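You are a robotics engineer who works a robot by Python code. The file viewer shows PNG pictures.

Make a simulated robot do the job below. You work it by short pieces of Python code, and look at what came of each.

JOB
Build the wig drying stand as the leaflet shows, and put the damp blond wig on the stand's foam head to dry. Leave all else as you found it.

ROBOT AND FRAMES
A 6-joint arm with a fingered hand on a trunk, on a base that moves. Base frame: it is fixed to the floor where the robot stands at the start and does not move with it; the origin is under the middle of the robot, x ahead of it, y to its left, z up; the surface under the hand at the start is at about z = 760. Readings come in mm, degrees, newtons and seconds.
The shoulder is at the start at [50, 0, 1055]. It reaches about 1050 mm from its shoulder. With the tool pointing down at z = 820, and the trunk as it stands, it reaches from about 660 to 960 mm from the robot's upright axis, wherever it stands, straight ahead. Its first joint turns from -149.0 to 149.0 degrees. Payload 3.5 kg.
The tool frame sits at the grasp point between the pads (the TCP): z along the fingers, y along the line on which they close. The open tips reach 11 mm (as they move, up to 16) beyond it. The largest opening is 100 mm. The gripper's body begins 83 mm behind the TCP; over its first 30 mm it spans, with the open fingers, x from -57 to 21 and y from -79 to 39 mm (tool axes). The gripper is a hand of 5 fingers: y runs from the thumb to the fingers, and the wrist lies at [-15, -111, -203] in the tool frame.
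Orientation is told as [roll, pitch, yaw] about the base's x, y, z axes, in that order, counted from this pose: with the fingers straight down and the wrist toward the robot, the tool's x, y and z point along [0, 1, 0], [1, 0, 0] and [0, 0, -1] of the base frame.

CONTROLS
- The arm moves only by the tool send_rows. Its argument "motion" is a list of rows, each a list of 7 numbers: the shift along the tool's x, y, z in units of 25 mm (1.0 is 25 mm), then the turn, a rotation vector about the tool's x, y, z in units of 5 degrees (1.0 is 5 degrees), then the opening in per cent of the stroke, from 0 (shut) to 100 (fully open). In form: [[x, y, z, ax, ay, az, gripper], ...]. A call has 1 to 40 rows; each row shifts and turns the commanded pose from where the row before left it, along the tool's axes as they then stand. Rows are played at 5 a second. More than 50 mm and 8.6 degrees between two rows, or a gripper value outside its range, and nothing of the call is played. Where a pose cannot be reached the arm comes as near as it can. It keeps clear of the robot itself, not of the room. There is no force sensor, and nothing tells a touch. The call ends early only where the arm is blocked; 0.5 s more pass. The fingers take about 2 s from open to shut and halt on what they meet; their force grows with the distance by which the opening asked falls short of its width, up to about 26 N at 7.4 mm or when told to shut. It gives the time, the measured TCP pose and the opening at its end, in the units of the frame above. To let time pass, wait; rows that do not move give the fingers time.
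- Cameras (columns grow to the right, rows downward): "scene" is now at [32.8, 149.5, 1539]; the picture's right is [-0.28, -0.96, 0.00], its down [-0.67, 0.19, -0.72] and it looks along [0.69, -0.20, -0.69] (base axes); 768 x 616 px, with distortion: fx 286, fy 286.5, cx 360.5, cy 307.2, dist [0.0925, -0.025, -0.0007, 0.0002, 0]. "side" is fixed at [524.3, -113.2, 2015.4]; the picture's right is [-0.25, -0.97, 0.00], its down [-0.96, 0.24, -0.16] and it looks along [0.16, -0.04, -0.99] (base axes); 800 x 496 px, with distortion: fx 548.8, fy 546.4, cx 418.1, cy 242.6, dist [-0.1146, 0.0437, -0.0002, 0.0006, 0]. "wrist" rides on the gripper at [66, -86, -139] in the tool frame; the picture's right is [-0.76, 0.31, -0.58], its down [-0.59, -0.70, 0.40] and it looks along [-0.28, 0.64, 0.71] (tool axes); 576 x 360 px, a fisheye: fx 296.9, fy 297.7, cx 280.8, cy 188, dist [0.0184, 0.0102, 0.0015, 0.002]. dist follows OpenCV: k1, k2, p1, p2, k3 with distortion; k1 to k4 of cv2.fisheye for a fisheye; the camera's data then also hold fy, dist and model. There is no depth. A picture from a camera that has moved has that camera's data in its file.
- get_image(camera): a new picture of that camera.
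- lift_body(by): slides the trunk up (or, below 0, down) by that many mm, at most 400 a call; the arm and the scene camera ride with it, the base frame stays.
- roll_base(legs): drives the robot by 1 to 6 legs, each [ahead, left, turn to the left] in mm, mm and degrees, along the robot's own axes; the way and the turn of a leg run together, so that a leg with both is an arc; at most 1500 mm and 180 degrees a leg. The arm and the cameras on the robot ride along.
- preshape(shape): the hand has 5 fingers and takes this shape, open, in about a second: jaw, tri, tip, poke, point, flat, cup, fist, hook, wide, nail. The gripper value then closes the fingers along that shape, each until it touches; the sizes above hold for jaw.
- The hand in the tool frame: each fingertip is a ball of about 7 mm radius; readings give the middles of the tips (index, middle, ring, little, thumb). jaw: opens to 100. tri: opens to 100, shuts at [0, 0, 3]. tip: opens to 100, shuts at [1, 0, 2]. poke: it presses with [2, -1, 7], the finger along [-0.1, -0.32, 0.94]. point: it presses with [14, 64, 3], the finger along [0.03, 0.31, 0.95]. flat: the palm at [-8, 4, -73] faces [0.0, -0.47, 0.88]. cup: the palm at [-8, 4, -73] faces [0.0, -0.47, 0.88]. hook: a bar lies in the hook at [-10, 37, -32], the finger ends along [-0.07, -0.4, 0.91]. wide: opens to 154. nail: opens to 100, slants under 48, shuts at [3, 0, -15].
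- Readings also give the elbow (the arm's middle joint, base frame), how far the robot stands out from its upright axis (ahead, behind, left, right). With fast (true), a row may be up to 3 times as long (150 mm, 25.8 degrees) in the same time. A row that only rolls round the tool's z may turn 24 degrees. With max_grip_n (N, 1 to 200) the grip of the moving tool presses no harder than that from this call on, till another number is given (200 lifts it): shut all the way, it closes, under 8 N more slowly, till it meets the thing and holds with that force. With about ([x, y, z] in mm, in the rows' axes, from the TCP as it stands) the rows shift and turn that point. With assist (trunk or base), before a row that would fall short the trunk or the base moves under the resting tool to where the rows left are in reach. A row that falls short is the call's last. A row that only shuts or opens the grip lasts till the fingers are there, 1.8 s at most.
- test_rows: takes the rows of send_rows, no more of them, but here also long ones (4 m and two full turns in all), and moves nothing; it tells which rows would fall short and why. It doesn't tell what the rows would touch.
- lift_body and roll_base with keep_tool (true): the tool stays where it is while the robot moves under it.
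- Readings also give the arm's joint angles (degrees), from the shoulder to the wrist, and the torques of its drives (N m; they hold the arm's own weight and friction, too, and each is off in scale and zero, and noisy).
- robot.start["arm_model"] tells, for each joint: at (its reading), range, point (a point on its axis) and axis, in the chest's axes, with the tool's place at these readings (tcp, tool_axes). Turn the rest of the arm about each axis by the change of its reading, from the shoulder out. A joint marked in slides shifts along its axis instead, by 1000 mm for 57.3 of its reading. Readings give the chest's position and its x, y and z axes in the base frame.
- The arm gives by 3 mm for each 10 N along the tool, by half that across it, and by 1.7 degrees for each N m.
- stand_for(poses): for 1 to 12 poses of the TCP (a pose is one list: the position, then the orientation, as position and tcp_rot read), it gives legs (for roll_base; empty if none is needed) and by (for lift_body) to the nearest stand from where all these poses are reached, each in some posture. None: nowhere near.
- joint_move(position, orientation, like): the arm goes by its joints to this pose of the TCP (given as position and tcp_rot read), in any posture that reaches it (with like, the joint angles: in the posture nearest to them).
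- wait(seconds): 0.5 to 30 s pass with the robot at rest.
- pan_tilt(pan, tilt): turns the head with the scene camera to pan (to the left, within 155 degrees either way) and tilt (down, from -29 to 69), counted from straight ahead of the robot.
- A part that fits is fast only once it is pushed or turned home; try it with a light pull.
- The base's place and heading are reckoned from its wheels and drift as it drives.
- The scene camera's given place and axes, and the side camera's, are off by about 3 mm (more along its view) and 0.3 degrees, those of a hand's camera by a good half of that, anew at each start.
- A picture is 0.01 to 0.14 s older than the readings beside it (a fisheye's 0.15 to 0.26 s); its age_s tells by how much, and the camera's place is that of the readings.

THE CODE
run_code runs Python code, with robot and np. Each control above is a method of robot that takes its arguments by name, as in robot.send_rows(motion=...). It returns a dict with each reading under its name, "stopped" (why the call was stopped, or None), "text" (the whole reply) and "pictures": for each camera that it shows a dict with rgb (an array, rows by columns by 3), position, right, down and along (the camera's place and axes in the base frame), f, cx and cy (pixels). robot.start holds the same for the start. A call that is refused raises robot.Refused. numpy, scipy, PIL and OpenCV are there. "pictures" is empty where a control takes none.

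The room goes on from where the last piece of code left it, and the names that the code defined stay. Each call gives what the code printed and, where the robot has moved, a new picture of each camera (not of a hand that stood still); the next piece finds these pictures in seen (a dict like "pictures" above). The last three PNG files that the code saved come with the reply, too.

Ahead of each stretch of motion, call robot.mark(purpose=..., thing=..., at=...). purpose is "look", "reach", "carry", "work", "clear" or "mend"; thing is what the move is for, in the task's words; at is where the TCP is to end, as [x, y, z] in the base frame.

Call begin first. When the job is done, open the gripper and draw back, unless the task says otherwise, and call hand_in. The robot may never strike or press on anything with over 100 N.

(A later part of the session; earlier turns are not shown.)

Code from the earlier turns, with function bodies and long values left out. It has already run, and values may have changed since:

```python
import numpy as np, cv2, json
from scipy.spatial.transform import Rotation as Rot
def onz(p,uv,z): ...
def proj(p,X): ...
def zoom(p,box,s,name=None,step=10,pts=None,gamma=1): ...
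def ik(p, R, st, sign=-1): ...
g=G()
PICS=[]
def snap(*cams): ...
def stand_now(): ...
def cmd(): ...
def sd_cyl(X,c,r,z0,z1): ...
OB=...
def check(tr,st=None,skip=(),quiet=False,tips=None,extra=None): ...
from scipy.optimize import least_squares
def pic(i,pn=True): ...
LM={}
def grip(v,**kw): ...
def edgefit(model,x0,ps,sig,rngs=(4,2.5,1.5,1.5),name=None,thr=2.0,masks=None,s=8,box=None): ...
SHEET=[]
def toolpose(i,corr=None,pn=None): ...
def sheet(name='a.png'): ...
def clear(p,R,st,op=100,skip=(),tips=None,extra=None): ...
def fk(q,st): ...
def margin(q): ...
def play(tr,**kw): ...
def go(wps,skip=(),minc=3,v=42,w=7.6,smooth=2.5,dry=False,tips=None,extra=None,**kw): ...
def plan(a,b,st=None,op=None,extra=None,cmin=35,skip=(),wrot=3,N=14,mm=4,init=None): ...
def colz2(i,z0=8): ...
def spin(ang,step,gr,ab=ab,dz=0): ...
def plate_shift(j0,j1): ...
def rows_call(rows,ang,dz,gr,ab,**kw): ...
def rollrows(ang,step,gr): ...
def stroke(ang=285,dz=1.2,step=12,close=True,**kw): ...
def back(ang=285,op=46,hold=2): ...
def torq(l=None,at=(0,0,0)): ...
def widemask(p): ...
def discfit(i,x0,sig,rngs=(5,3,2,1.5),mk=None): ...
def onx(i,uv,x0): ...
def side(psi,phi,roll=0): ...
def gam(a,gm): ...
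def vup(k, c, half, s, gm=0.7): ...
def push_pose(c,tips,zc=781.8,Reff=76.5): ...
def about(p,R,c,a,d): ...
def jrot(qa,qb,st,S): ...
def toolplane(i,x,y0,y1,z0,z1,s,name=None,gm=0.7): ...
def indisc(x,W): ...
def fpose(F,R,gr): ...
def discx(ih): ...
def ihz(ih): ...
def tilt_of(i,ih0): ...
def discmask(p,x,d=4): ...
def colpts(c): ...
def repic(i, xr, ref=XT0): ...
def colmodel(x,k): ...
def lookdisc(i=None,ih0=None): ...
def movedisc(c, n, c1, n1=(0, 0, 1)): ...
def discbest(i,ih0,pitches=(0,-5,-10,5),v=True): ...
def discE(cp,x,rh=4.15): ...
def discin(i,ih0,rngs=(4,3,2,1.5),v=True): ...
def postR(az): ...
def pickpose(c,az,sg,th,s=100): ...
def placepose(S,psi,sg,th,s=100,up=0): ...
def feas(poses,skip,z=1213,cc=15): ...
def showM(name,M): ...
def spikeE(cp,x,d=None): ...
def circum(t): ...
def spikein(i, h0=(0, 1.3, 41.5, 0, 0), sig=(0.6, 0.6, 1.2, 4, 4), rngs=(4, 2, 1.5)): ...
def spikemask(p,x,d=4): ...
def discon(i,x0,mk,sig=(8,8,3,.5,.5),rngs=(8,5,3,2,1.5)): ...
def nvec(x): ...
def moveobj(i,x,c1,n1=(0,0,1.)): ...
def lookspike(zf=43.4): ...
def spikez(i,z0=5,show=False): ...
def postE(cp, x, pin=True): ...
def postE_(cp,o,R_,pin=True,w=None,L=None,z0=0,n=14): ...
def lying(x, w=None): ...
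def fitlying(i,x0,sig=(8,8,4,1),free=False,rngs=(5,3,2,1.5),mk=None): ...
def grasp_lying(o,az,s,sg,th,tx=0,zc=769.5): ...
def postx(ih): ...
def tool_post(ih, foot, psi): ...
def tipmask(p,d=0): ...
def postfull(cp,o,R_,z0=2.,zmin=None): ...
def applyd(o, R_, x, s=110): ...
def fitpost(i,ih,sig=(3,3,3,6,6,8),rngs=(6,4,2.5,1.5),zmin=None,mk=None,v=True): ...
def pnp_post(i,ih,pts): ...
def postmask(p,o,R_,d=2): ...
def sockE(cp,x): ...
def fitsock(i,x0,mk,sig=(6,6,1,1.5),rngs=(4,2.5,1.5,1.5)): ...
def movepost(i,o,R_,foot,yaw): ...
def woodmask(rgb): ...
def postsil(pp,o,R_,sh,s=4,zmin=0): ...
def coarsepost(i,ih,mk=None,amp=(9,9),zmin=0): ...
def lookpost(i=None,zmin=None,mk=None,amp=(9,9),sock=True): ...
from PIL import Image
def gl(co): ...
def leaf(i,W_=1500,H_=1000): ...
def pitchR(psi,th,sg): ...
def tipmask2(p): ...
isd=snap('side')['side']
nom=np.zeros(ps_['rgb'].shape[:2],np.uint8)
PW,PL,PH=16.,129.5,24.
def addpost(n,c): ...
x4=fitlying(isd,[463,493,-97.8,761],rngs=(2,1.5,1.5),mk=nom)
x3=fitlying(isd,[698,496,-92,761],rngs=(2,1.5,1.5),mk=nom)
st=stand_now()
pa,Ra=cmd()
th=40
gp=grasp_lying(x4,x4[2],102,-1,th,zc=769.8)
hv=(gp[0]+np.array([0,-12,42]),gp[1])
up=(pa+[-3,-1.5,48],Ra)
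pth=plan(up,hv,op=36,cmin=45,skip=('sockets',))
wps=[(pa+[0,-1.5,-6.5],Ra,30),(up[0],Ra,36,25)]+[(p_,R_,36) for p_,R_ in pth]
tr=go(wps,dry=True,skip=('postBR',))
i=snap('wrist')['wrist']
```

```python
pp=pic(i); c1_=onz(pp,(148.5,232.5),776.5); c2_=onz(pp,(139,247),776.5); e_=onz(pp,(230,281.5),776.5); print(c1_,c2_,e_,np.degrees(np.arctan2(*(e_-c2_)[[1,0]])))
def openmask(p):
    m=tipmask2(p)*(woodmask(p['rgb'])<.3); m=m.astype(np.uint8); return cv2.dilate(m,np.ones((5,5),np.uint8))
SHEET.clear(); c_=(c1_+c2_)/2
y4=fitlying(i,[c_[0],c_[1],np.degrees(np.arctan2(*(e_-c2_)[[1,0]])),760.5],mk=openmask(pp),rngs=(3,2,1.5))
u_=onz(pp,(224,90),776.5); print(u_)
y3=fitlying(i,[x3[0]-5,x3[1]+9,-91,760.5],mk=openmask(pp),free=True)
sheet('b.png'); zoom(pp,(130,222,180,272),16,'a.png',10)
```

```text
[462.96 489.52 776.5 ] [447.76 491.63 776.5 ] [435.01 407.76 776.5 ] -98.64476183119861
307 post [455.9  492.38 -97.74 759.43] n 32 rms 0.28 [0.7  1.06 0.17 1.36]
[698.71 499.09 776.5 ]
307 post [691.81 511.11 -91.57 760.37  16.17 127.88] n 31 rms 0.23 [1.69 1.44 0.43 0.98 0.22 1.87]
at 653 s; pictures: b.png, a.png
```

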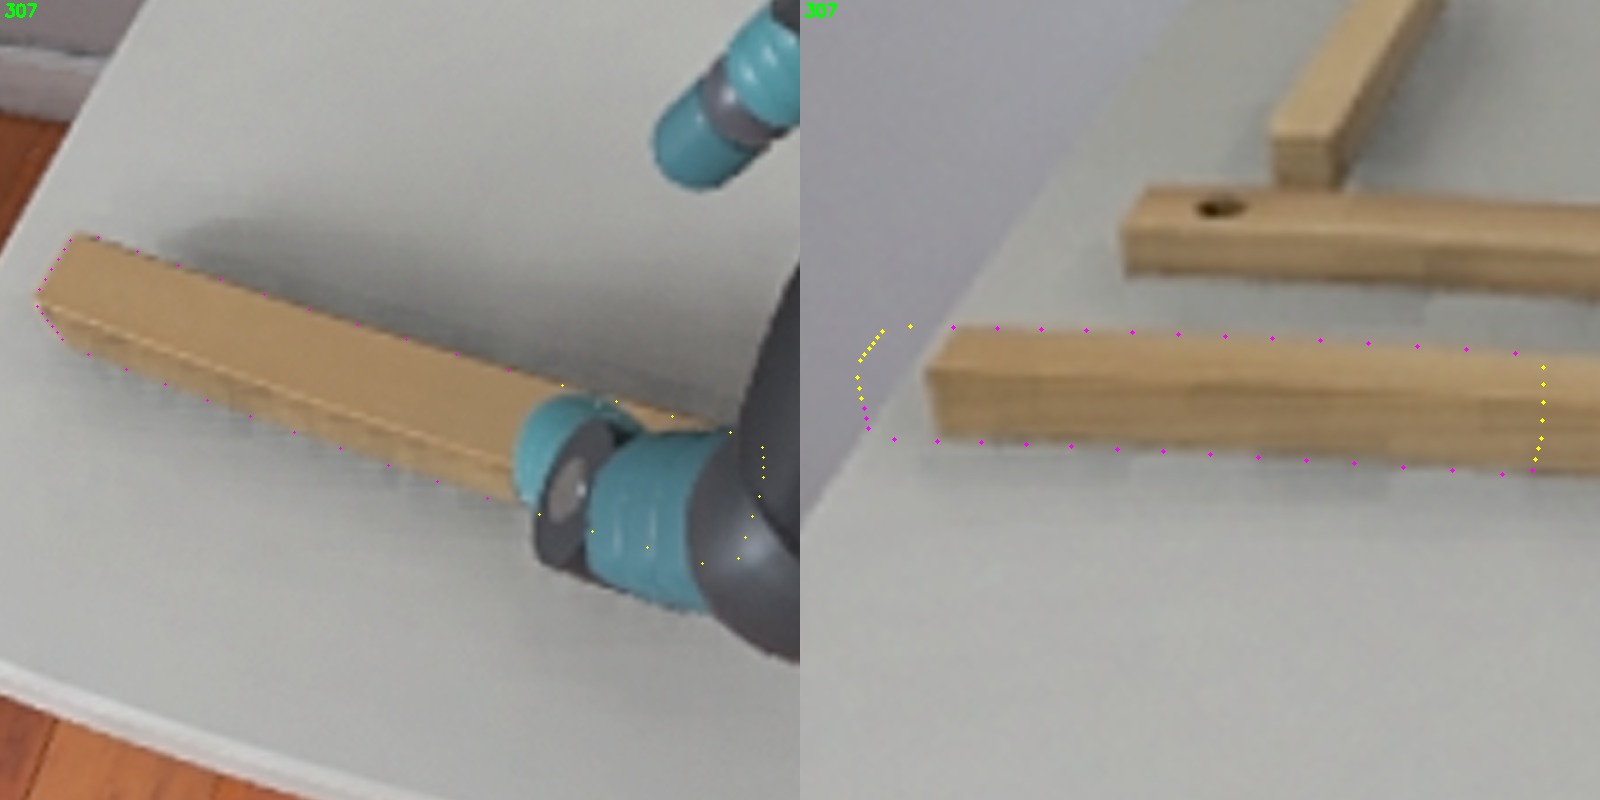

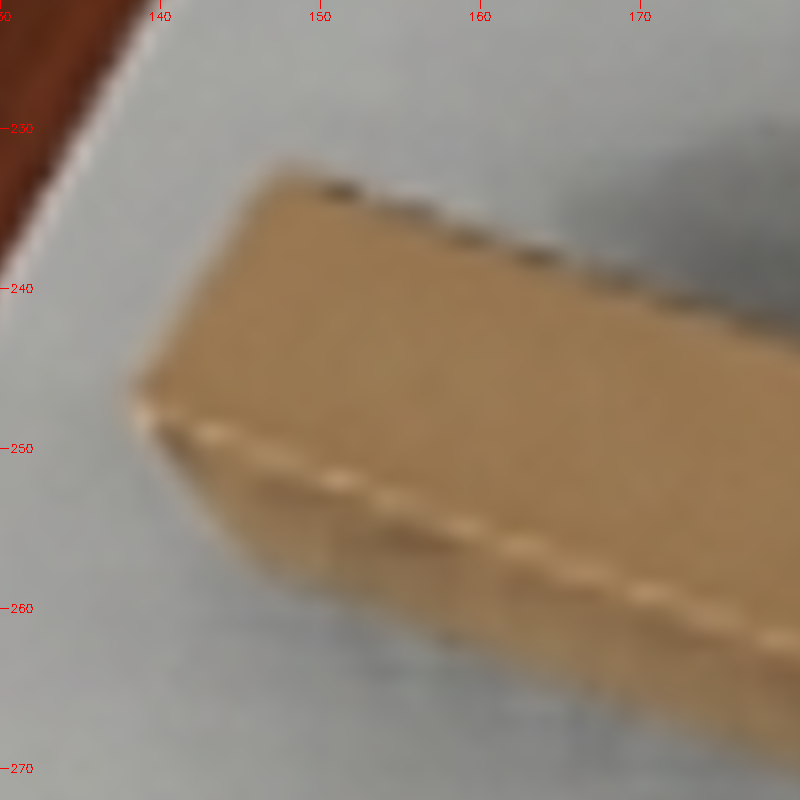

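```python
PL=128.; postfull.__defaults__=(0.5,None)
y4=np.array([455.5,492.1,-97.75,760.2])
gp=grasp_lying(y4,y4[2],102,-1,th,zc=769.8); tgt=gp[0]-np.array([-0.2,1.0,1.2]); print(tgt)
robot.mark(purpose='reach',thing='second wooden post',at=list(map(float,tgt)))
g.hold=1
go([(tgt+[0,-2,14],gp[1],34,14),(tgt,gp[1],32,7)],skip=('table',),smooth=1.5)
i=snap('wrist')['wrist']; SHEET.clear(); pp=pic(i)
y4b=fitlying(i,y4,mk=openmask(pp),rngs=(3,2,1.5),sig=(4,4,2,2)); sheet('b.png')
T,R=toolpose(i); o,Rp=lying(y4b); print('tips in post (up, side, along)',((T+np.array(g.last['fingertips'])@R.T-o)@Rp).round(1))
```

```text
[441.6  387.49 770.88]
rows 7 margin 22.1 jump 3 qmin [-53.  60.   0.   5. -60. -19. 115.] qmax [-52.  63.   0.   7. -51. -18. 125.] {}
t 654.0 at [442.2 389.2 771.4] err [0.6 1.7 0.5] rerr [-0.07  0.21  0.17] w 29.6 F [ 6.4  7.5 -8.3] t6 0.0
pics {'wrist': 308}
308 post [456.15 492.93 -97.72 757.54] n 34 rms 0.31 [0.8  1.07 0.16 1.17]
tips in post (up, side, along) [[  2.3 -23.1 101.7]
 [ 25.2  10.6 132. ]
 [ 22.2  17.1 148.8]
 [ 22.3  15.8 161.6]
 [  3.7  24.2 103. ]]
at 654 s; pictures: scene, wrist, side, b.png
```

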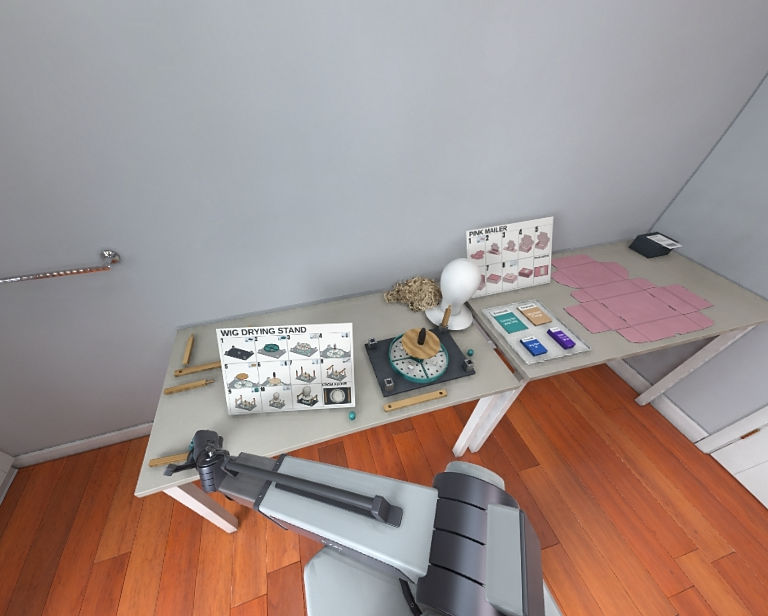

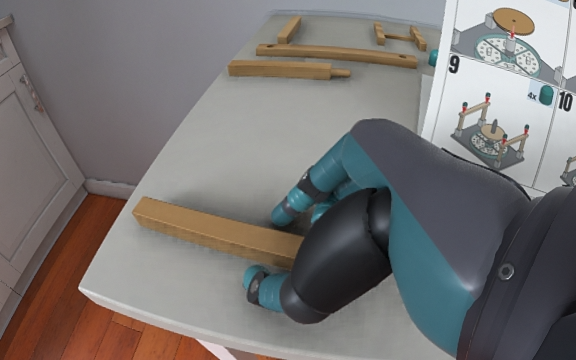

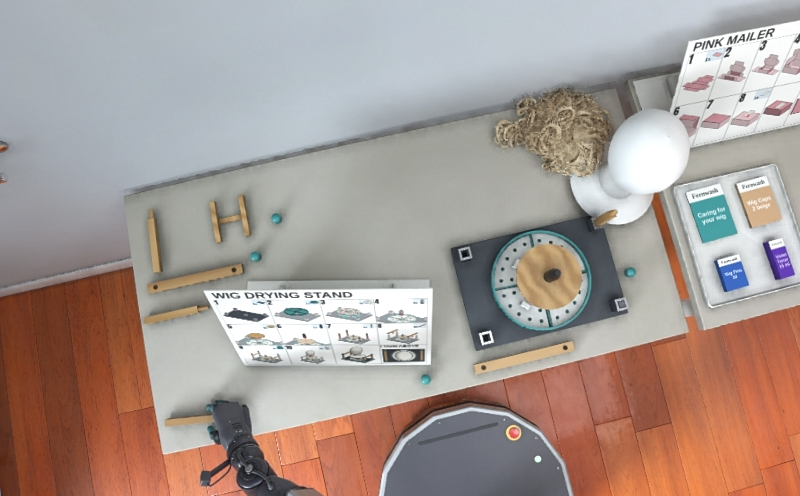

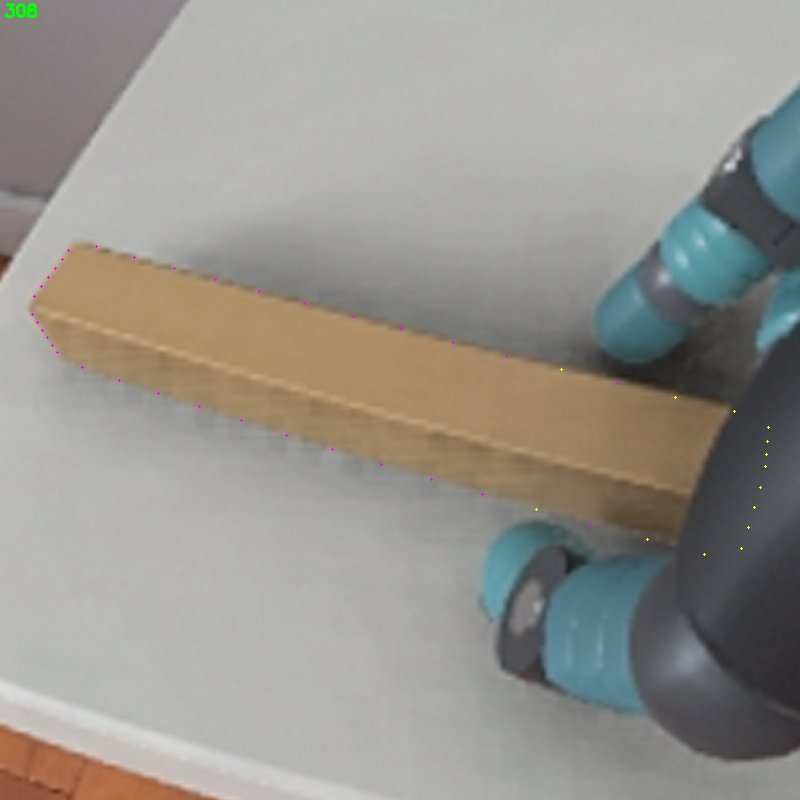

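```python
pa,Ra=cmd(); g.hold=0
play([(pa+[0,0,-0.8],Ra,16)]); grip(0,max_grip_n=9)
i=snap('wrist')['wrist']; T,R=toolpose(i); o,Rp=lying([455.8,492.5,-97.72,759.3]); g.ih0=(R.T@(o-T),R.T@Rp)
o,Rp,xs=lookpost(i,sock=False,amp=(3,3),mk=openmask); print(g.ihp)
```

```text
t 655.7 at [442.1 389.1 770.9] err [0.5 1.6 0.8] rerr [-0.07  0.21  0.17] w 15.2 F [ 4.7  5.8 -6.9] t6 -0.01
t 656.4 at [442.1 389.2 770.9] err [0.5 1.7 0.8] rerr [-0.07  0.21  0.17] w 12.0 F [ 4.7  5.7 -6.1] t6 -0.01
  tips [[1.6, 12.1, 2.9], [-7.9, -15.5, -46.0], [-22.8, -18.5, -51.9], [-31.6, -17.2, -59.5], [1.2, -13.6, 2.4]]
pics {'wrist': 309}
coarse [-0.5  0.  -1.5  0.   1.2  5. ] 2263
309 post foot [455.81 493.84 766.16] lean [ -7.48 -56.8 ] yaw -15.4 n 69 rms 0.26 d [-0.2 -0.2  0.2  0.2 -0.9 -2.9] sd [0.69 0.34 0.7  0.28 0.57 0.44] tips in post [[2.5, -12.3, 102.5], [3.7, 13.4, 103.1]]
foot - socket [-201.19 1055.34  -49.84]
(array([77.93, -0.22, 71.33]), array([[ 0.64, -0.03, -0.76],
       [-0.04, -1.  ,  0.  ],
       [-0.76,  0.03, -0.65]]))
at 656 s; pictures: scene, wrist, side, b.png
```

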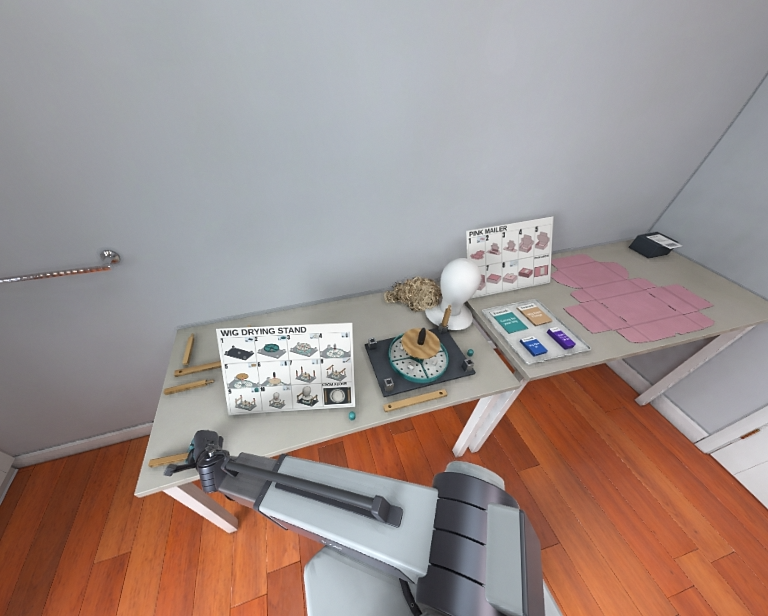

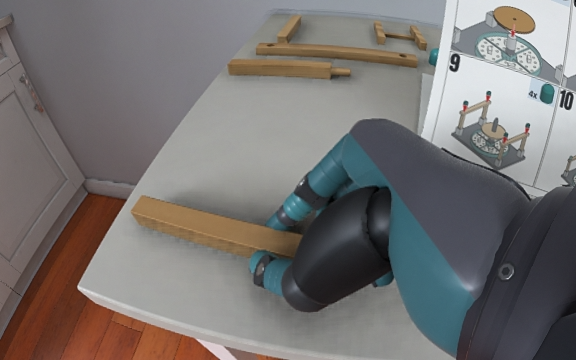

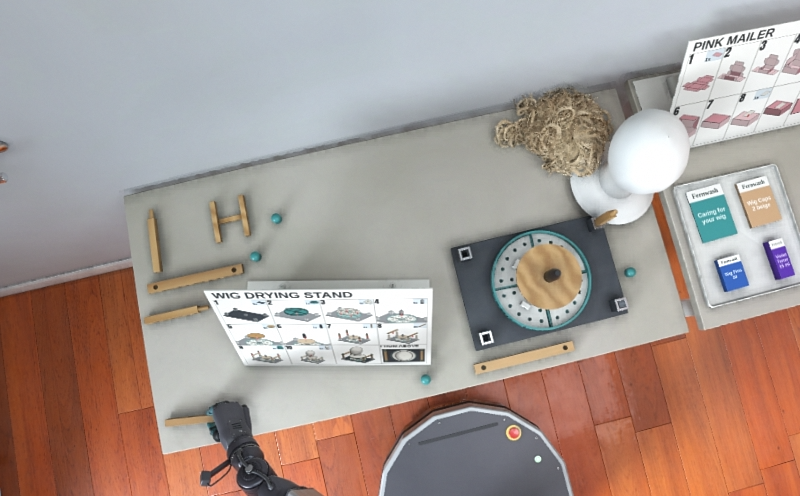

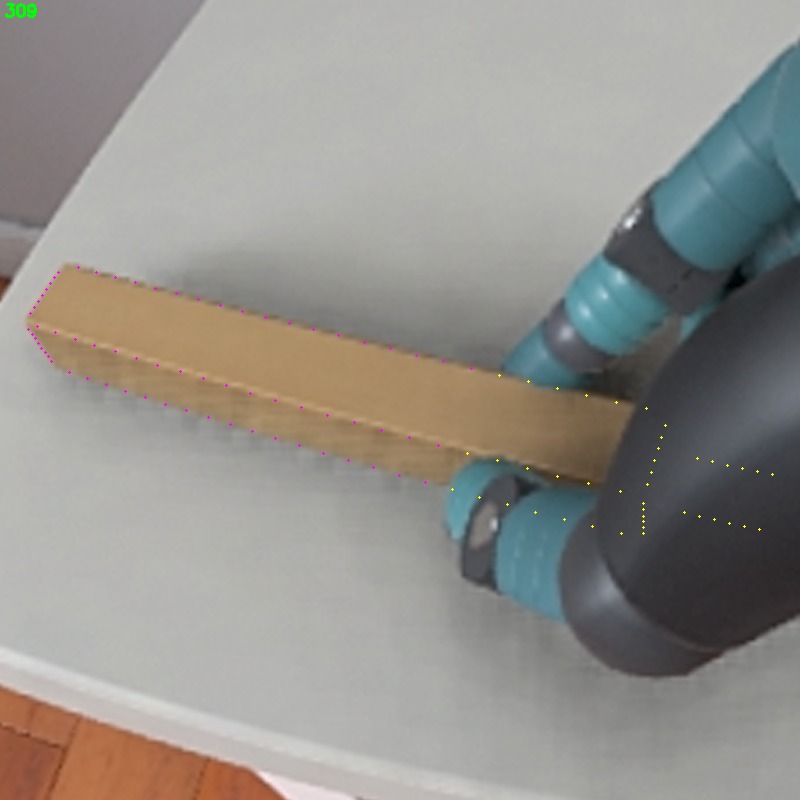

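```python
g.ih0=g.ihp; pa,Ra=cmd(); ex=postx(g.ih0)
hv=tool_post(g.ih0,(663.5,-252,829),-1); up=(pa+[0,0,40],Ra); print(hv[0],hv[1].round(2))
pth=plan(up,hv,op=16,extra=ex,cmin=40,skip=('sockets',),N=18)
g.hold=2
wps=[(up[0],Ra,0,18)]+[(p_,R_,0) for p_,R_ in pth]
tr=go(wps,dry=True,extra=ex,skip=('table',),w=6.5)
print([ (np.round(t[0]).astype(int).tolist()) for t in tr[::3]])
print([np.round(ik(t[0],t[1],stand_now())[0][4:]).astype(int).tolist() for t in tr[::2]])
print([ (np.round(t[0]+t[1]@g.ih0[0]).astype(int).tolist()) for t in tr[-10:]])
```

```text
[ 659.33 -251.68  934.56] [[-0.64  0.06  0.76]
 [ 0.04  1.   -0.04]
 [-0.76  0.   -0.65]]
plan cost 6.4 viol 0.1 [ 71.  12. 185. -35.   9. -70.  28. -42.   6.  20.   0.  27. -22. -18.   4.]
rows 38 margin 4.6 jump 48 qmin [ -53.   60.    0.    1.  -59.  -84. -152.] qmax [ 22.  88.   0.  11.  80.  -5. 124.] {'leaflet': 35, 'struts': 47, 'sockets': 9}
[[442, 387, 774], [448, 375, 812], [478, 318, 836], [507, 262, 864], [532, 214, 912], [566, 163, 1004], [618, 80, 1077], [672, -24, 1111], [711, -135, 1102], [712, -202, 1056], [693, -232, 1003], [667, -248, 949], [659, -252, 935]]
[[-59, -19, 124], [-54, -20, 118], [-53, -17, 106], [-50, -11, 89], [-26, -6, 50], [51, -7, -41], [69, -18, -72], [70, -36, -81], [73, -54, -80], [77, -67, -79], [79, -75, -78], [80, -81, -81], [77, -84, -89], [73, -82, -102], [69, -79, -114], [65, -74, -127], [63, -67, -140], [62, -61, -150], [62, -60, -152]]
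[[674, -163, 952], [674, -181, 928], [672, -197, 906], [671, -212, 884], [668, -227, 863], [666, -240, 844], [664, -249, 833], [664, -252, 829], [664, -252, 829], [664, -252, 829]]
at 656 s; pictures: none, as the robot has not moved
```

```python
def planq(a,b,st=None,op=None,extra=None,cmin=35,skip=(),N=16,mm=5,init=None,wp=1.,q6=14):
    st=st or stand_now(); op=g.grip if op is None else op; S=np.linspace(0,1,N+2)[1:-1]; J=[0,1,3,4,5,6]; SC=np.array([1,1,.3,2,1.5,2.])
    pa,Ra=np.array(a[0],float),a[1]; pb,Rb=np.array(b[0],float),b[1]; qa,qb=ik(pa,Ra,st)[0],ik(pb,Rb,st)[0]
    ca,cb=clear(pa,Ra,st,op,skip,None,extra),clear(pb,Rb,st,op,skip,None,extra); ks=list(ca); ca=np.array([ca[k] for k in ks]); cb=np.array([cb[k] for k in ks]); ma,mb=margin(qa),margin(qb)
    def path(d):
        Q=qa+(qb-qa)*S[:,None]; Q[:,J]+=np.sin(np.pi*S[:,None]*np.arange(1,4))@(d.reshape(3,6)*SC); return Q
    def f(d):
        r=[]; Q=path(d); P_=[fk(q,st) for q in Q]
        for s,q,(p,R) in zip(S,Q,P_):
            c=clear(p,R,st,op,skip,None,extra); c=np.array([c[k] for k in ks]); tg=np.minimum(cmin,np.minimum(ca+.35*np.linalg.norm(p-pa),cb+.35*np.linalg.norm(p-pb)))
            r+=list(np.clip(tg-c,0,None)*.5); r.append(max(0,min(mm,ma+15*s,mb+15*(1-s))-margin(q))*2); r.append(max(0,q[5]+min(q6,-qa[5],-qb[5]))*1.)
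        X=np.array([pa]+[p for p,R in P_]+[pb])
        return np.r_[r,(np.diff(X,axis=0)*.012*wp*np.sqrt(N/16)).ravel(),(np.diff(X,2,axis=0)*.03*wp).ravel(),(d.reshape(3,6)*np.array([1,2,3])[:,None]*.05).ravel()]
    best=None; nv=N*(len(ks)+2)
    for i0 in ([init] if init is not None else [(0,0),(12,0),(0,-10),(25,0)]):
        d=np.zeros(18); d[1]=i0[0]; d[2]=i0[1]; sol=least_squares(f,d,max_nfev=25,ftol=1e-3)
        if best is None or sol.cost<best.cost: best=sol
        if np.abs(best.fun[:nv]).max()<1.5: break
    print('planq cost %.1f viol %.1f'%(best.cost,np.abs(best.fun[:nv]).max()),best.x.round(0)); return [fk(q,st) for q in path(best.x)]+[(pb,Rb)]
def show(tr,k=3):
    st=stand_now(); print([np.round(t[0]).astype(int).tolist() for t in tr[::k]]); print([np.round(ik(t[0],t[1],st)[0][4:]).astype(int).tolist() for t in tr[::k]])
pth=planq(up,hv,op=16,extra=ex,cmin=40,skip=('sockets',),N=18)
wps=[(up[0],Ra,0,18)]+[(p_,R_,0) for p_,R_ in pth]
tr=go(wps,dry=True,extra=ex,skip=('table',),w=6.5); show(tr)
print([ (np.round(t[0]+t[1]@g.ih0[0]).astype(int).tolist()) for t in tr[-10:]])
```

```text
planq cost 11.9 viol 1.2 [ -4.   0. -13.  11.  -8.  -4.  -5.  -3.   4.   8.  18.   6.   3.   3.  -1. -10.  -3.   2.]
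rows 37 margin 4.0 jump 27 qmin [ -53.   60.    0.    1.  -59.  -88. -152.] qmax [ 22.  79.   0.   7.  62. -15. 124.] {'leaflet': 35, 'struts': 40, 'tray': 42, 'sockets': -11}
[[442, 387, 774], [457, 373, 821], [486, 284, 836], [457, 229, 825], [441, 178, 836], [434, 109, 849], [431, 14, 861], [431, -105, 878], [456, -209, 894], [521, -232, 899], [594, -236, 913], [654, -250, 933], [659, -252, 935]]
[[-59, -19, 124], [-48, -18, 110], [8, -18, 43], [39, -33, -3], [46, -47, -29], [43, -61, -49], [35, -74, -68], [24, -85, -87], [20, -88, -111], [30, -80, -128], [46, -70, -141], [61, -61, -151], [62, -60, -152]]
[[469, -257, 810], [502, -254, 808], [536, -250, 808], [571, -248, 810], [604, -248, 816], [636, -250, 822], [657, -251, 827], [664, -252, 829], [664, -252, 829], [664, -252, 829]]
at 656 s; pictures: none, as the robot has not moved
```

```python
OB['capA']=lambda X:sd_cyl(X,(419,-102),14,760,788); OB['capB']=lambda X:sd_cyl(X,(540,-617),14,760,788)
hv2=(hv[0]+[-8,0,32],hv[1])
pth=planq(up,hv2,op=16,extra=ex,cmin=45,N=18,q6=18)
wps=[(up[0],Ra,0,18)]+[(p_,R_,0) for p_,R_ in pth]+[(hv[0],hv[1],0,14)]
tr=go(wps,dry=True,extra=ex,skip=('table',),w=6.5); show(tr)
print([ (np.round(t[0]+t[1]@g.ih0[0]).astype(int).tolist()) for t in tr[::3]])
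```

```text
planq cost 6.1 viol 0.0 [ -0.  15. -15.  -8. -24.  11.  -5.  -5.  -1.   5.   8.  -6.   2.   0.  -2.   1.   4.  -2.]
rows 40 margin 4.5 jump 14 qmin [ -53.   60.    0.    1.  -59.  -89. -152.] qmax [ 22.  91.   0.   7.  62. -19. 124.] {'leaflet': 43, 'struts': 53, 'sockets': 9}
[[442, 387, 774], [451, 367, 819], [485, 265, 860], [492, 161, 884], [480, 57, 915], [464, -55, 964], [466, -151, 993], [486, -201, 994], [517, -227, 987], [555, -239, 979], [599, -244, 973], [644, -250, 965], [659, -252, 937], [659, -252, 935]]
[[-59, -19, 124], [-48, -21, 108], [-31, -29, 69], [-21, -47, 44], [-16, -68, 25], [-11, -85, 3], [-2, -89, -26], [9, -85, -52], [20, -79, -75], [31, -74, -97], [44, -68, -121], [58, -62, -145], [62, -60, -152], [62, -60, -152]]
[[456, 492, 769], [463, 471, 808], [487, 363, 820], [484, 242, 817], [452, 122, 837], [411, 1, 891], [395, -103, 932], [410, -165, 931], [445, -205, 913], [499, -227, 891], [568, -239, 872], [642, -250, 860], [663, -252, 832], [664, -252, 829]]
at 656 s; pictures: none, as the robot has not moved
```

```python
robot.mark(purpose='carry',thing='second wooden post to the back left socket',at=list(map(float,hv[0]-[0,0,53])))
go(wps,extra=ex,skip=('table',),w=6.5)
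g.xs=np.array([663.,-252,816,-.8])
o,Rp,xs=lookpost(mk=openmask)
```

```text
rows 40 margin 4.5 jump 14 qmin [ -53.   60.    0.    1.  -59.  -89. -152.] qmax [ 22.  91.   0.   7.  62. -19. 124.] {'leaflet': 43, 'struts': 53, 'sockets': 9}
t 665.5 at [ 657.9 -250.3  934. ] err [-1.5  1.4 -0.6] rerr [-0.06  0.3  -0.04] w 10.3 F [-0.7 -0.1 -0.6] t6 -0.08
pics {'wrist': 310}
coarse [-1.   0.  -3.  -0.7  6.7  7. ] 2058
310 post foot [ 672.74 -249.96  826.42] lean [-5.57  0.35] yaw -1.3 n 71 rms 0.26 d [ 0.  -1.5  0.5  1.2 -0.8 -7.2] sd [0.69 0.3  0.81 0.27 0.56 0.6 ] tips in post [[2.6, -12.0, 106.2], [3.2, 13.3, 106.9]]
310 socket [ 660.63 -250.07  814.8    -0.4 ] n 23 rms 0.31 [1.22 0.59 1.14 0.76]
foot - socket [12.11  0.11 11.62]
at 665 s; pictures: scene, wrist, side, b.png
```

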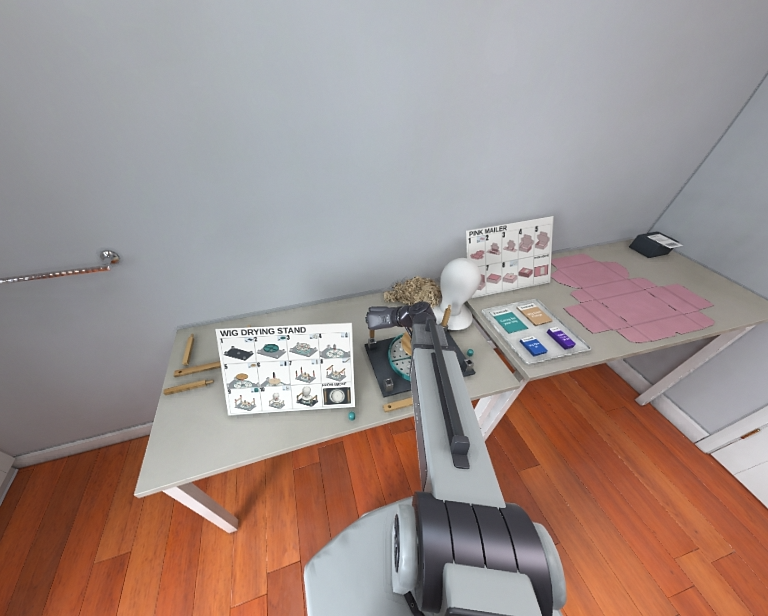

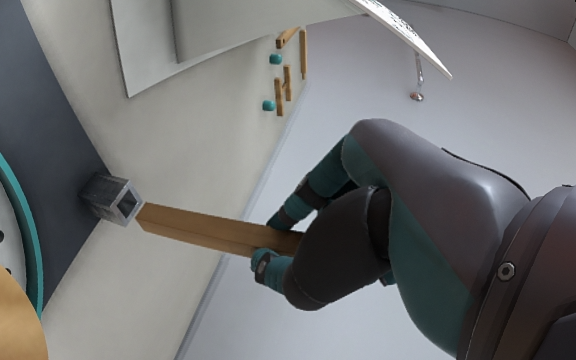

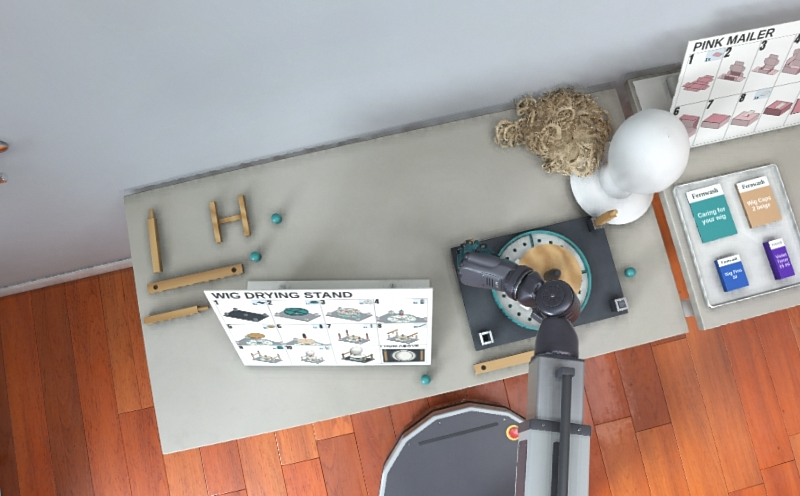

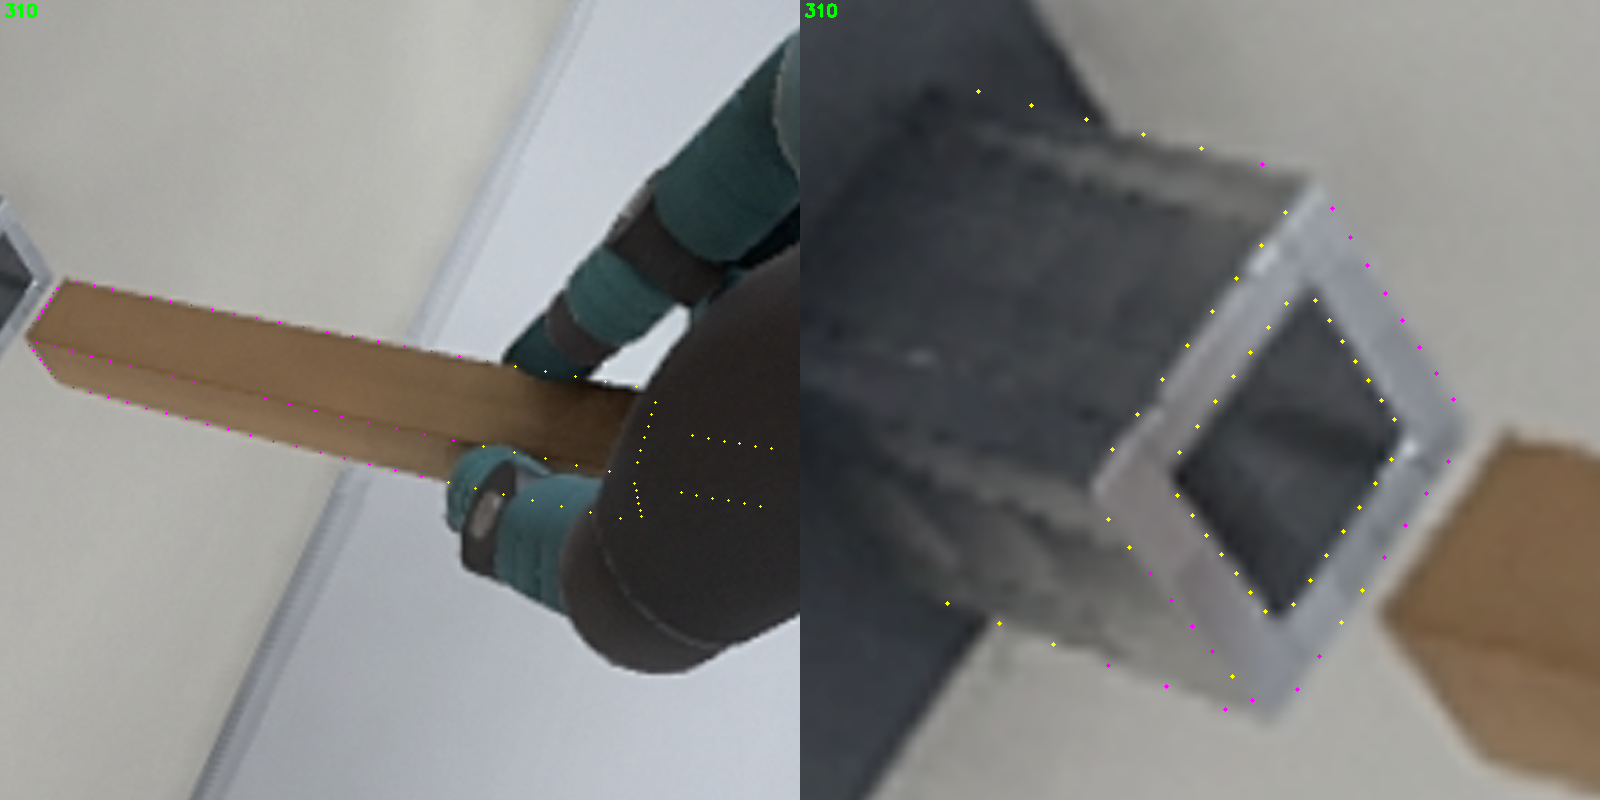

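```python
def hmask(p):
    m=tipmask(p); return m
o,Rp,xs=lookpost(g.i,mk=hmask); g.ih0=g.ihp; g.xs=xs.copy()
pa,Ra=cmd(); pb,Rb=movepost(g.i,o,Rp,xs[:3]+[0,0,4.5],xs[3]); print(pb-pa,np.degrees(Rot.from_matrix(Rb@Ra.T).as_rotvec()))
tr=go([(pb,Rb,0,5)],dry=True,skip=('sockets',),w=3,smooth=1)
```

```text
coarse [-1.5  0.  -2.  -0.7  6.2  4. ] 2027
310 post foot [ 671.62 -250.41  827.34] lean [-4.73  0.69] yaw -0.7 n 72 rms 0.27 d [ 0.2 -1.7  0.6  1.4 -1.2 -3.7] sd [0.71 0.35 0.81 0.3  0.58 0.56] tips in post [[3.0, -11.9, 105.2], [3.9, 13.4, 105.8]]
310 socket [ 661.35 -249.59  814.28   -0.41] n 65 rms 0.30 [0.67 0.33 0.68 0.52]
foot - socket [10.26 -0.82 13.05]
[-1.41 -0.51 -7.79] [0.68 4.74 0.36]
rows 5 margin 21.6 jump 3 qmin [  21.   76.    0.    5.   58.  -62. -150.] qmax [  22.   77.    0.    5.   61.  -61. -147.] {'leaflet': 67}
at 665 s; pictures: b.png
```

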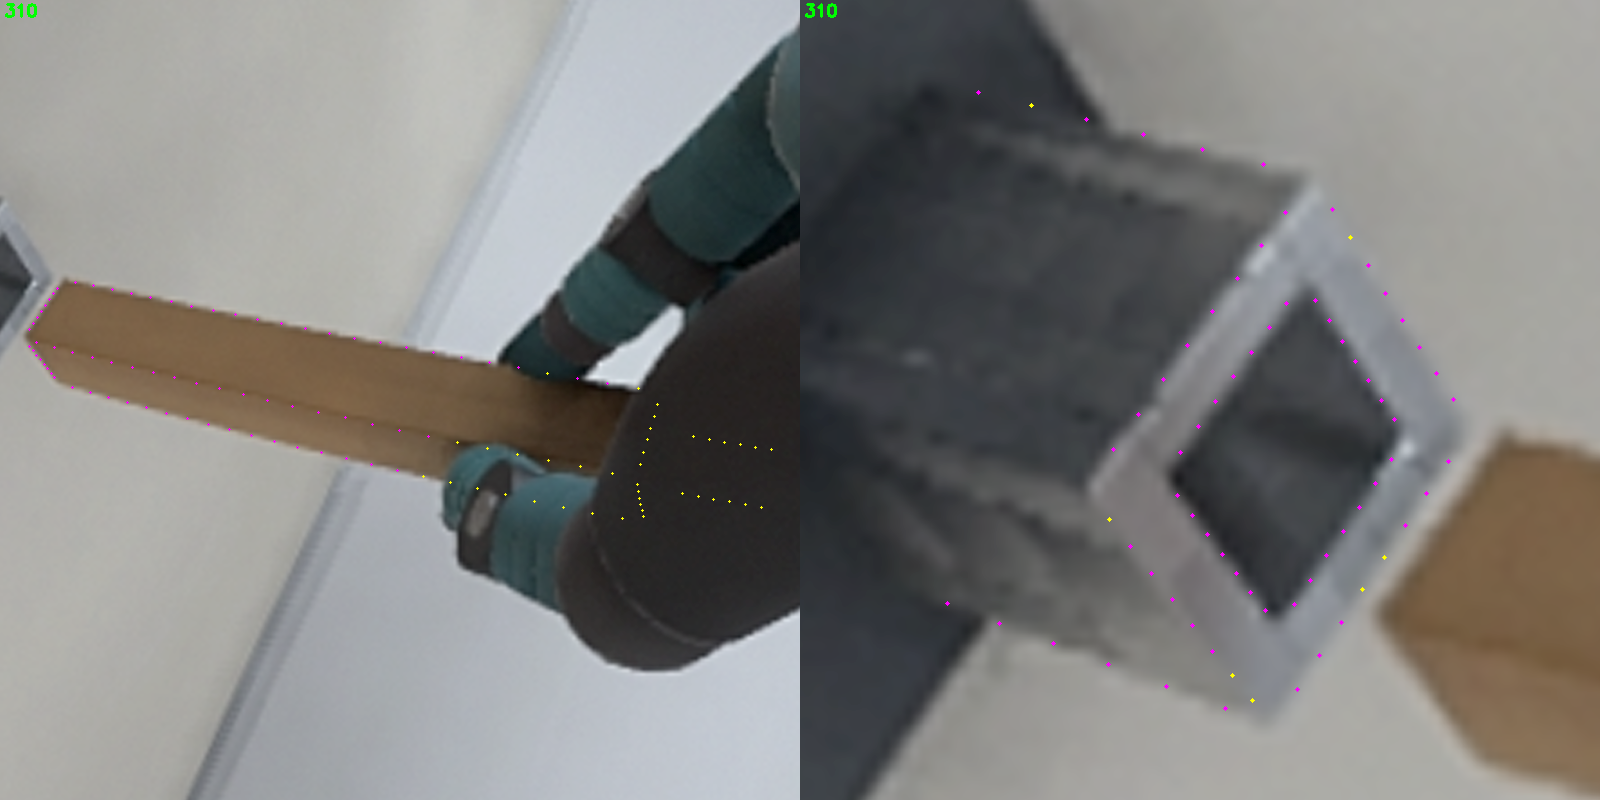

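```python
g.hold=2
go([(pb,Rb,0,5)],skip=('sockets',),w=3,smooth=1)
o,Rp,xs=lookpost(mk=hmask,amp=(6,6))
```

```text
rows 5 margin 21.6 jump 3 qmin [  21.   76.    0.    5.   58.  -62. -150.] qmax [  22.   77.    0.    5.   61.  -61. -147.] {'leaflet': 67}
t 666.5 at [ 657.  -251.2  928. ] err [-0.9  1.   1.2] rerr [ 0.   -0.07 -0.07] w 10.4 F [ 0.6  0.2 -0.9] t6 -0.02
pics {'wrist': 311}
coarse [-1.   0.   0.5 -0.7 -1.5  6. ] 2065
311 post foot [ 659.74 -248.7   820.75] lean [ 1.82 -0.06] yaw -1.9 n 70 rms 0.32 d [-0.3 -1.2 -0.4  0.6 -0.7 -7.5] sd [0.74 0.32 0.73 0.29 0.58 0.59] tips in post [[4.3, -10.6, 104.9], [5.8, 15.7, 105.0]]
311 socket [ 663.17 -249.58  814.73   -0.37] n 42 rms 0.20 [0.66 0.34 0.74 0.54]
foot - socket [-3.43  0.88  6.02]
at 667 s; pictures: scene, wrist, side, b.png
```

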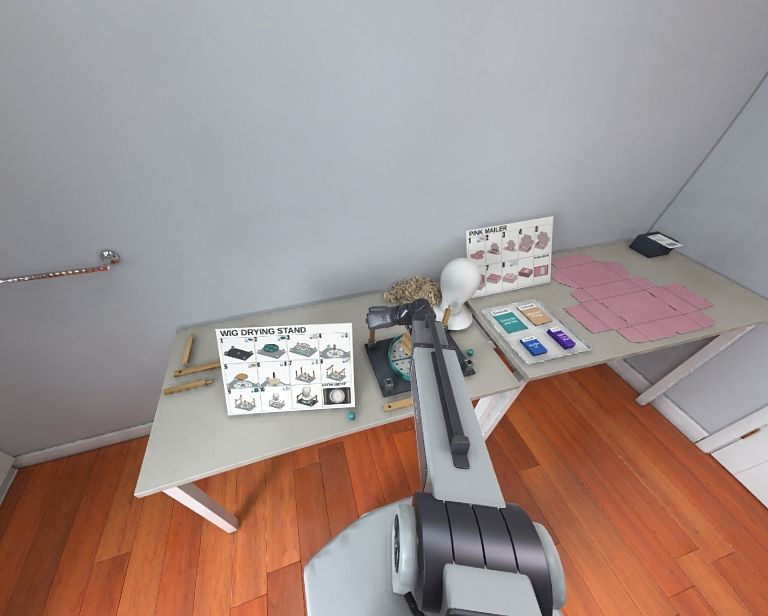

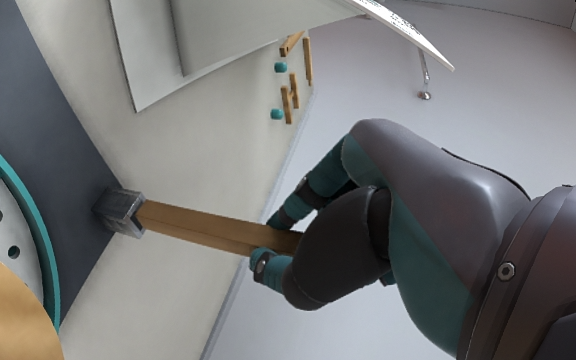

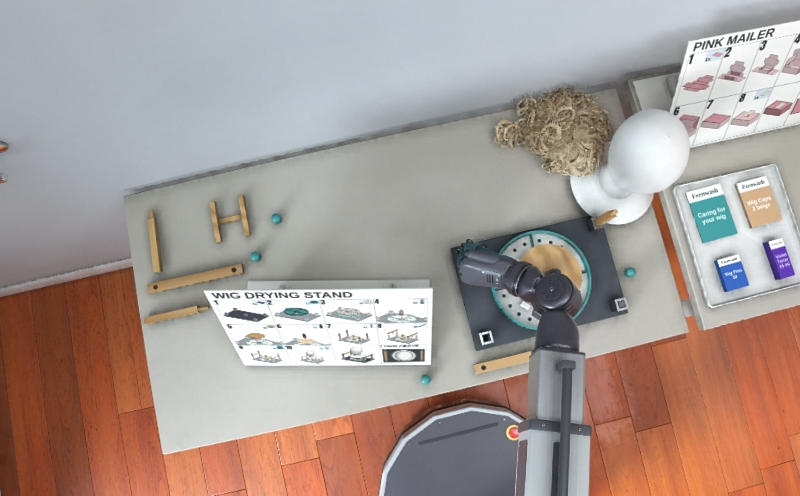

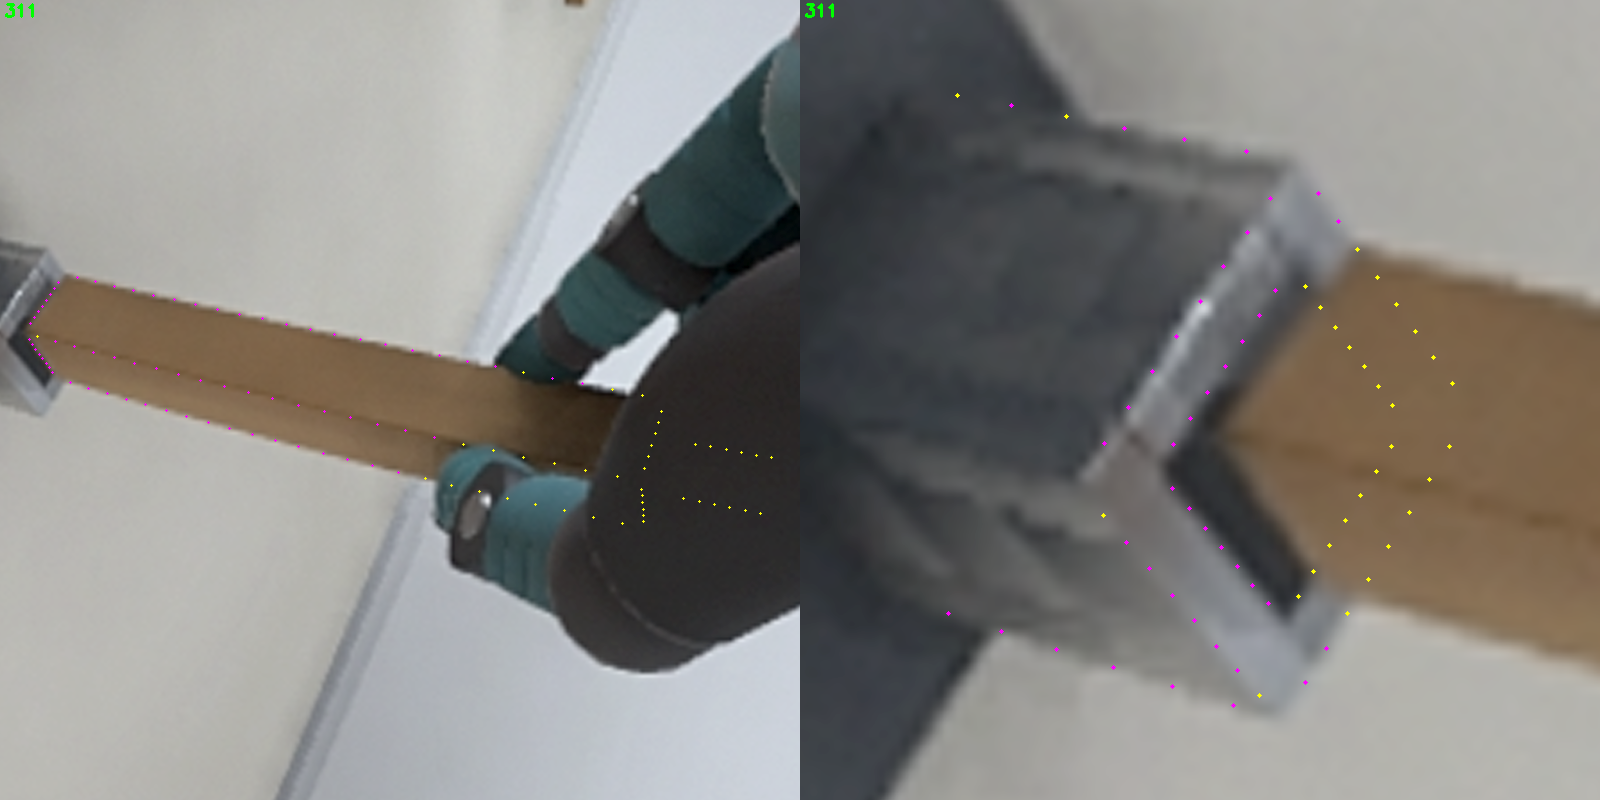

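```python
def fitpost2(i,ih,mk,tx=1.5,ty=0.,sx=1.5,sy=.4,zmin=None,v=True,fz=None):
    # edge fit with the pinch as a prior: the tips' middle lies on the post's mid plane
    pp=pic(i); T,R=toolpose(i); tips=np.array(PICS[i]['tips']); mid=T+R@((tips[0]+tips[4])/2 if g.shape=='tip' else ((tips[0]+tips[1])/2+tips[4])/2)
    o,R_=T+R@ih[0],R@ih[1]; k=int(np.argmax(np.abs(R_[:,:2].T@R[:,1]))); s=float((mid-o)@R_[:,2]); loc=(mid-o)@R_
    d=np.zeros(3); d[k]=loc[k]-ty; d[1-k]=loc[1-k]-tx; o=o+R_@d
    E0=postfull(pp['position'],o,R_,zmin=zmin)
    def model(x,k_):
        o2,R2=applyd(o,R_,x,s); return np.c_[E0[:,:3]@R2.T+o2,E0[:,3:6]@R2.T,E0[:,6]]
    sig=np.array([sx,sx,4,4,4,4.]); sig[k]=sy*.5
    x=edgefit(model,np.zeros(6),[pp],sig,rngs=(5,3,2,1.5,1.5),box=800,masks=[mk],thr=1.5); o2,R2=applyd(o,R_,x,s); h=(R.T@(o2-T),R.T@R2)
    if v: print(i,'post foot',o2.round(2),'lean',np.degrees(R2[:2,2]).round(2),'yaw %.1f'%((np.degrees(np.arctan2(R2[1,0],R2[0,0]))+45)%90-45),'n',g.fit['n'],'rms %.2f'%g.fit['rms'],'tips in post',((tips[[0,4]]-h[0])@h[1]).round(1).tolist(),'ih',h[0].round(1))
    return o2,R2,h
SHEET.clear()
for k in (310,311):
    mk=hmask(pic(k)); h=coarsepost(k,g.ih0,mk,(3,3)); o,Rp,h=fitpost2(k,h,mk)
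    for sz in (1,.2):
        xs_=fitsock(k,np.array([661.,-250,816,-.6]),mk|postmask(pic(k),o,Rp,1),sig=(4,4,sz,1)); print('   diff',(o-xs_[:3]).round(2))
    print(PICS[k]['tips'])
pp=pic(311); dr=o-pp['position']; print(dr/np.linalg.norm(dr))
Image.fromarray(np.hstack([zoom(pic(k),(110,185,170,245),12,None,10) for k in (310,311)])).save('a.png')
```

```text
coarse [-1.5  0.  -1.5 -0.4  0.5  8. ] 2032
310 post foot [ 671.2  -250.61  827.76] lean [-4.88  0.63] yaw -0.8 n 70 rms 0.27 tips in post [[2.3, -12.2, 104.7], [3.2, 13.1, 105.4]] ih [72.1  0.5 79.1]
310 socket [ 661.23 -249.66  814.4    -0.44] n 66 rms 0.34 [0.66 0.33 0.68 0.51]
   diff [ 9.97 -0.95 13.35]
310 socket [ 659.9  -250.31  815.8    -0.23] n 66 rms 0.35 [0.31 0.16 0.31 0.52]
   diff [11.3  -0.3  11.96]
[[  0.7  13.2   2.6]
 [ -8.1 -14.8 -48.9]
 [-22.4 -18.5 -55.4]
 [-31.3 -17.1 -62.3]
 [  0.  -12.1   2.2]]
coarse [-1.   0.   0.5 -0.7 -1.5  6. ] 2065
311 post foot [ 660.03 -248.35  811.38] lean [ 0.35 -0.87] yaw -0.7 n 76 rms 0.39 tips in post [[1.8, -12.0, 114.2], [3.8, 14.2, 114.7]] ih [80.6  2.  84.3]
311 socket [ 662.45 -249.98  815.39   -0.2 ] n 23 rms 0.18 [0.76 0.39 0.79 0.68]
   diff [-2.42  1.63 -4.01]
311 socket [ 661.92 -250.22  815.96   -0.03] n 24 rms 0.20 [0.26 0.15 0.2  0.67]
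   diff [-1.89  1.87 -4.58]
[[  0.7  13.2   2.6]
 [ -8.1 -14.8 -48.9]
 [-22.4 -18.5 -55.4]
 [-31.3 -17.1 -62.3]
 [  1.1 -13.1   1.7]]
[ 0.63  0.34 -0.7 ]
at 667 s; pictures: a.png
```

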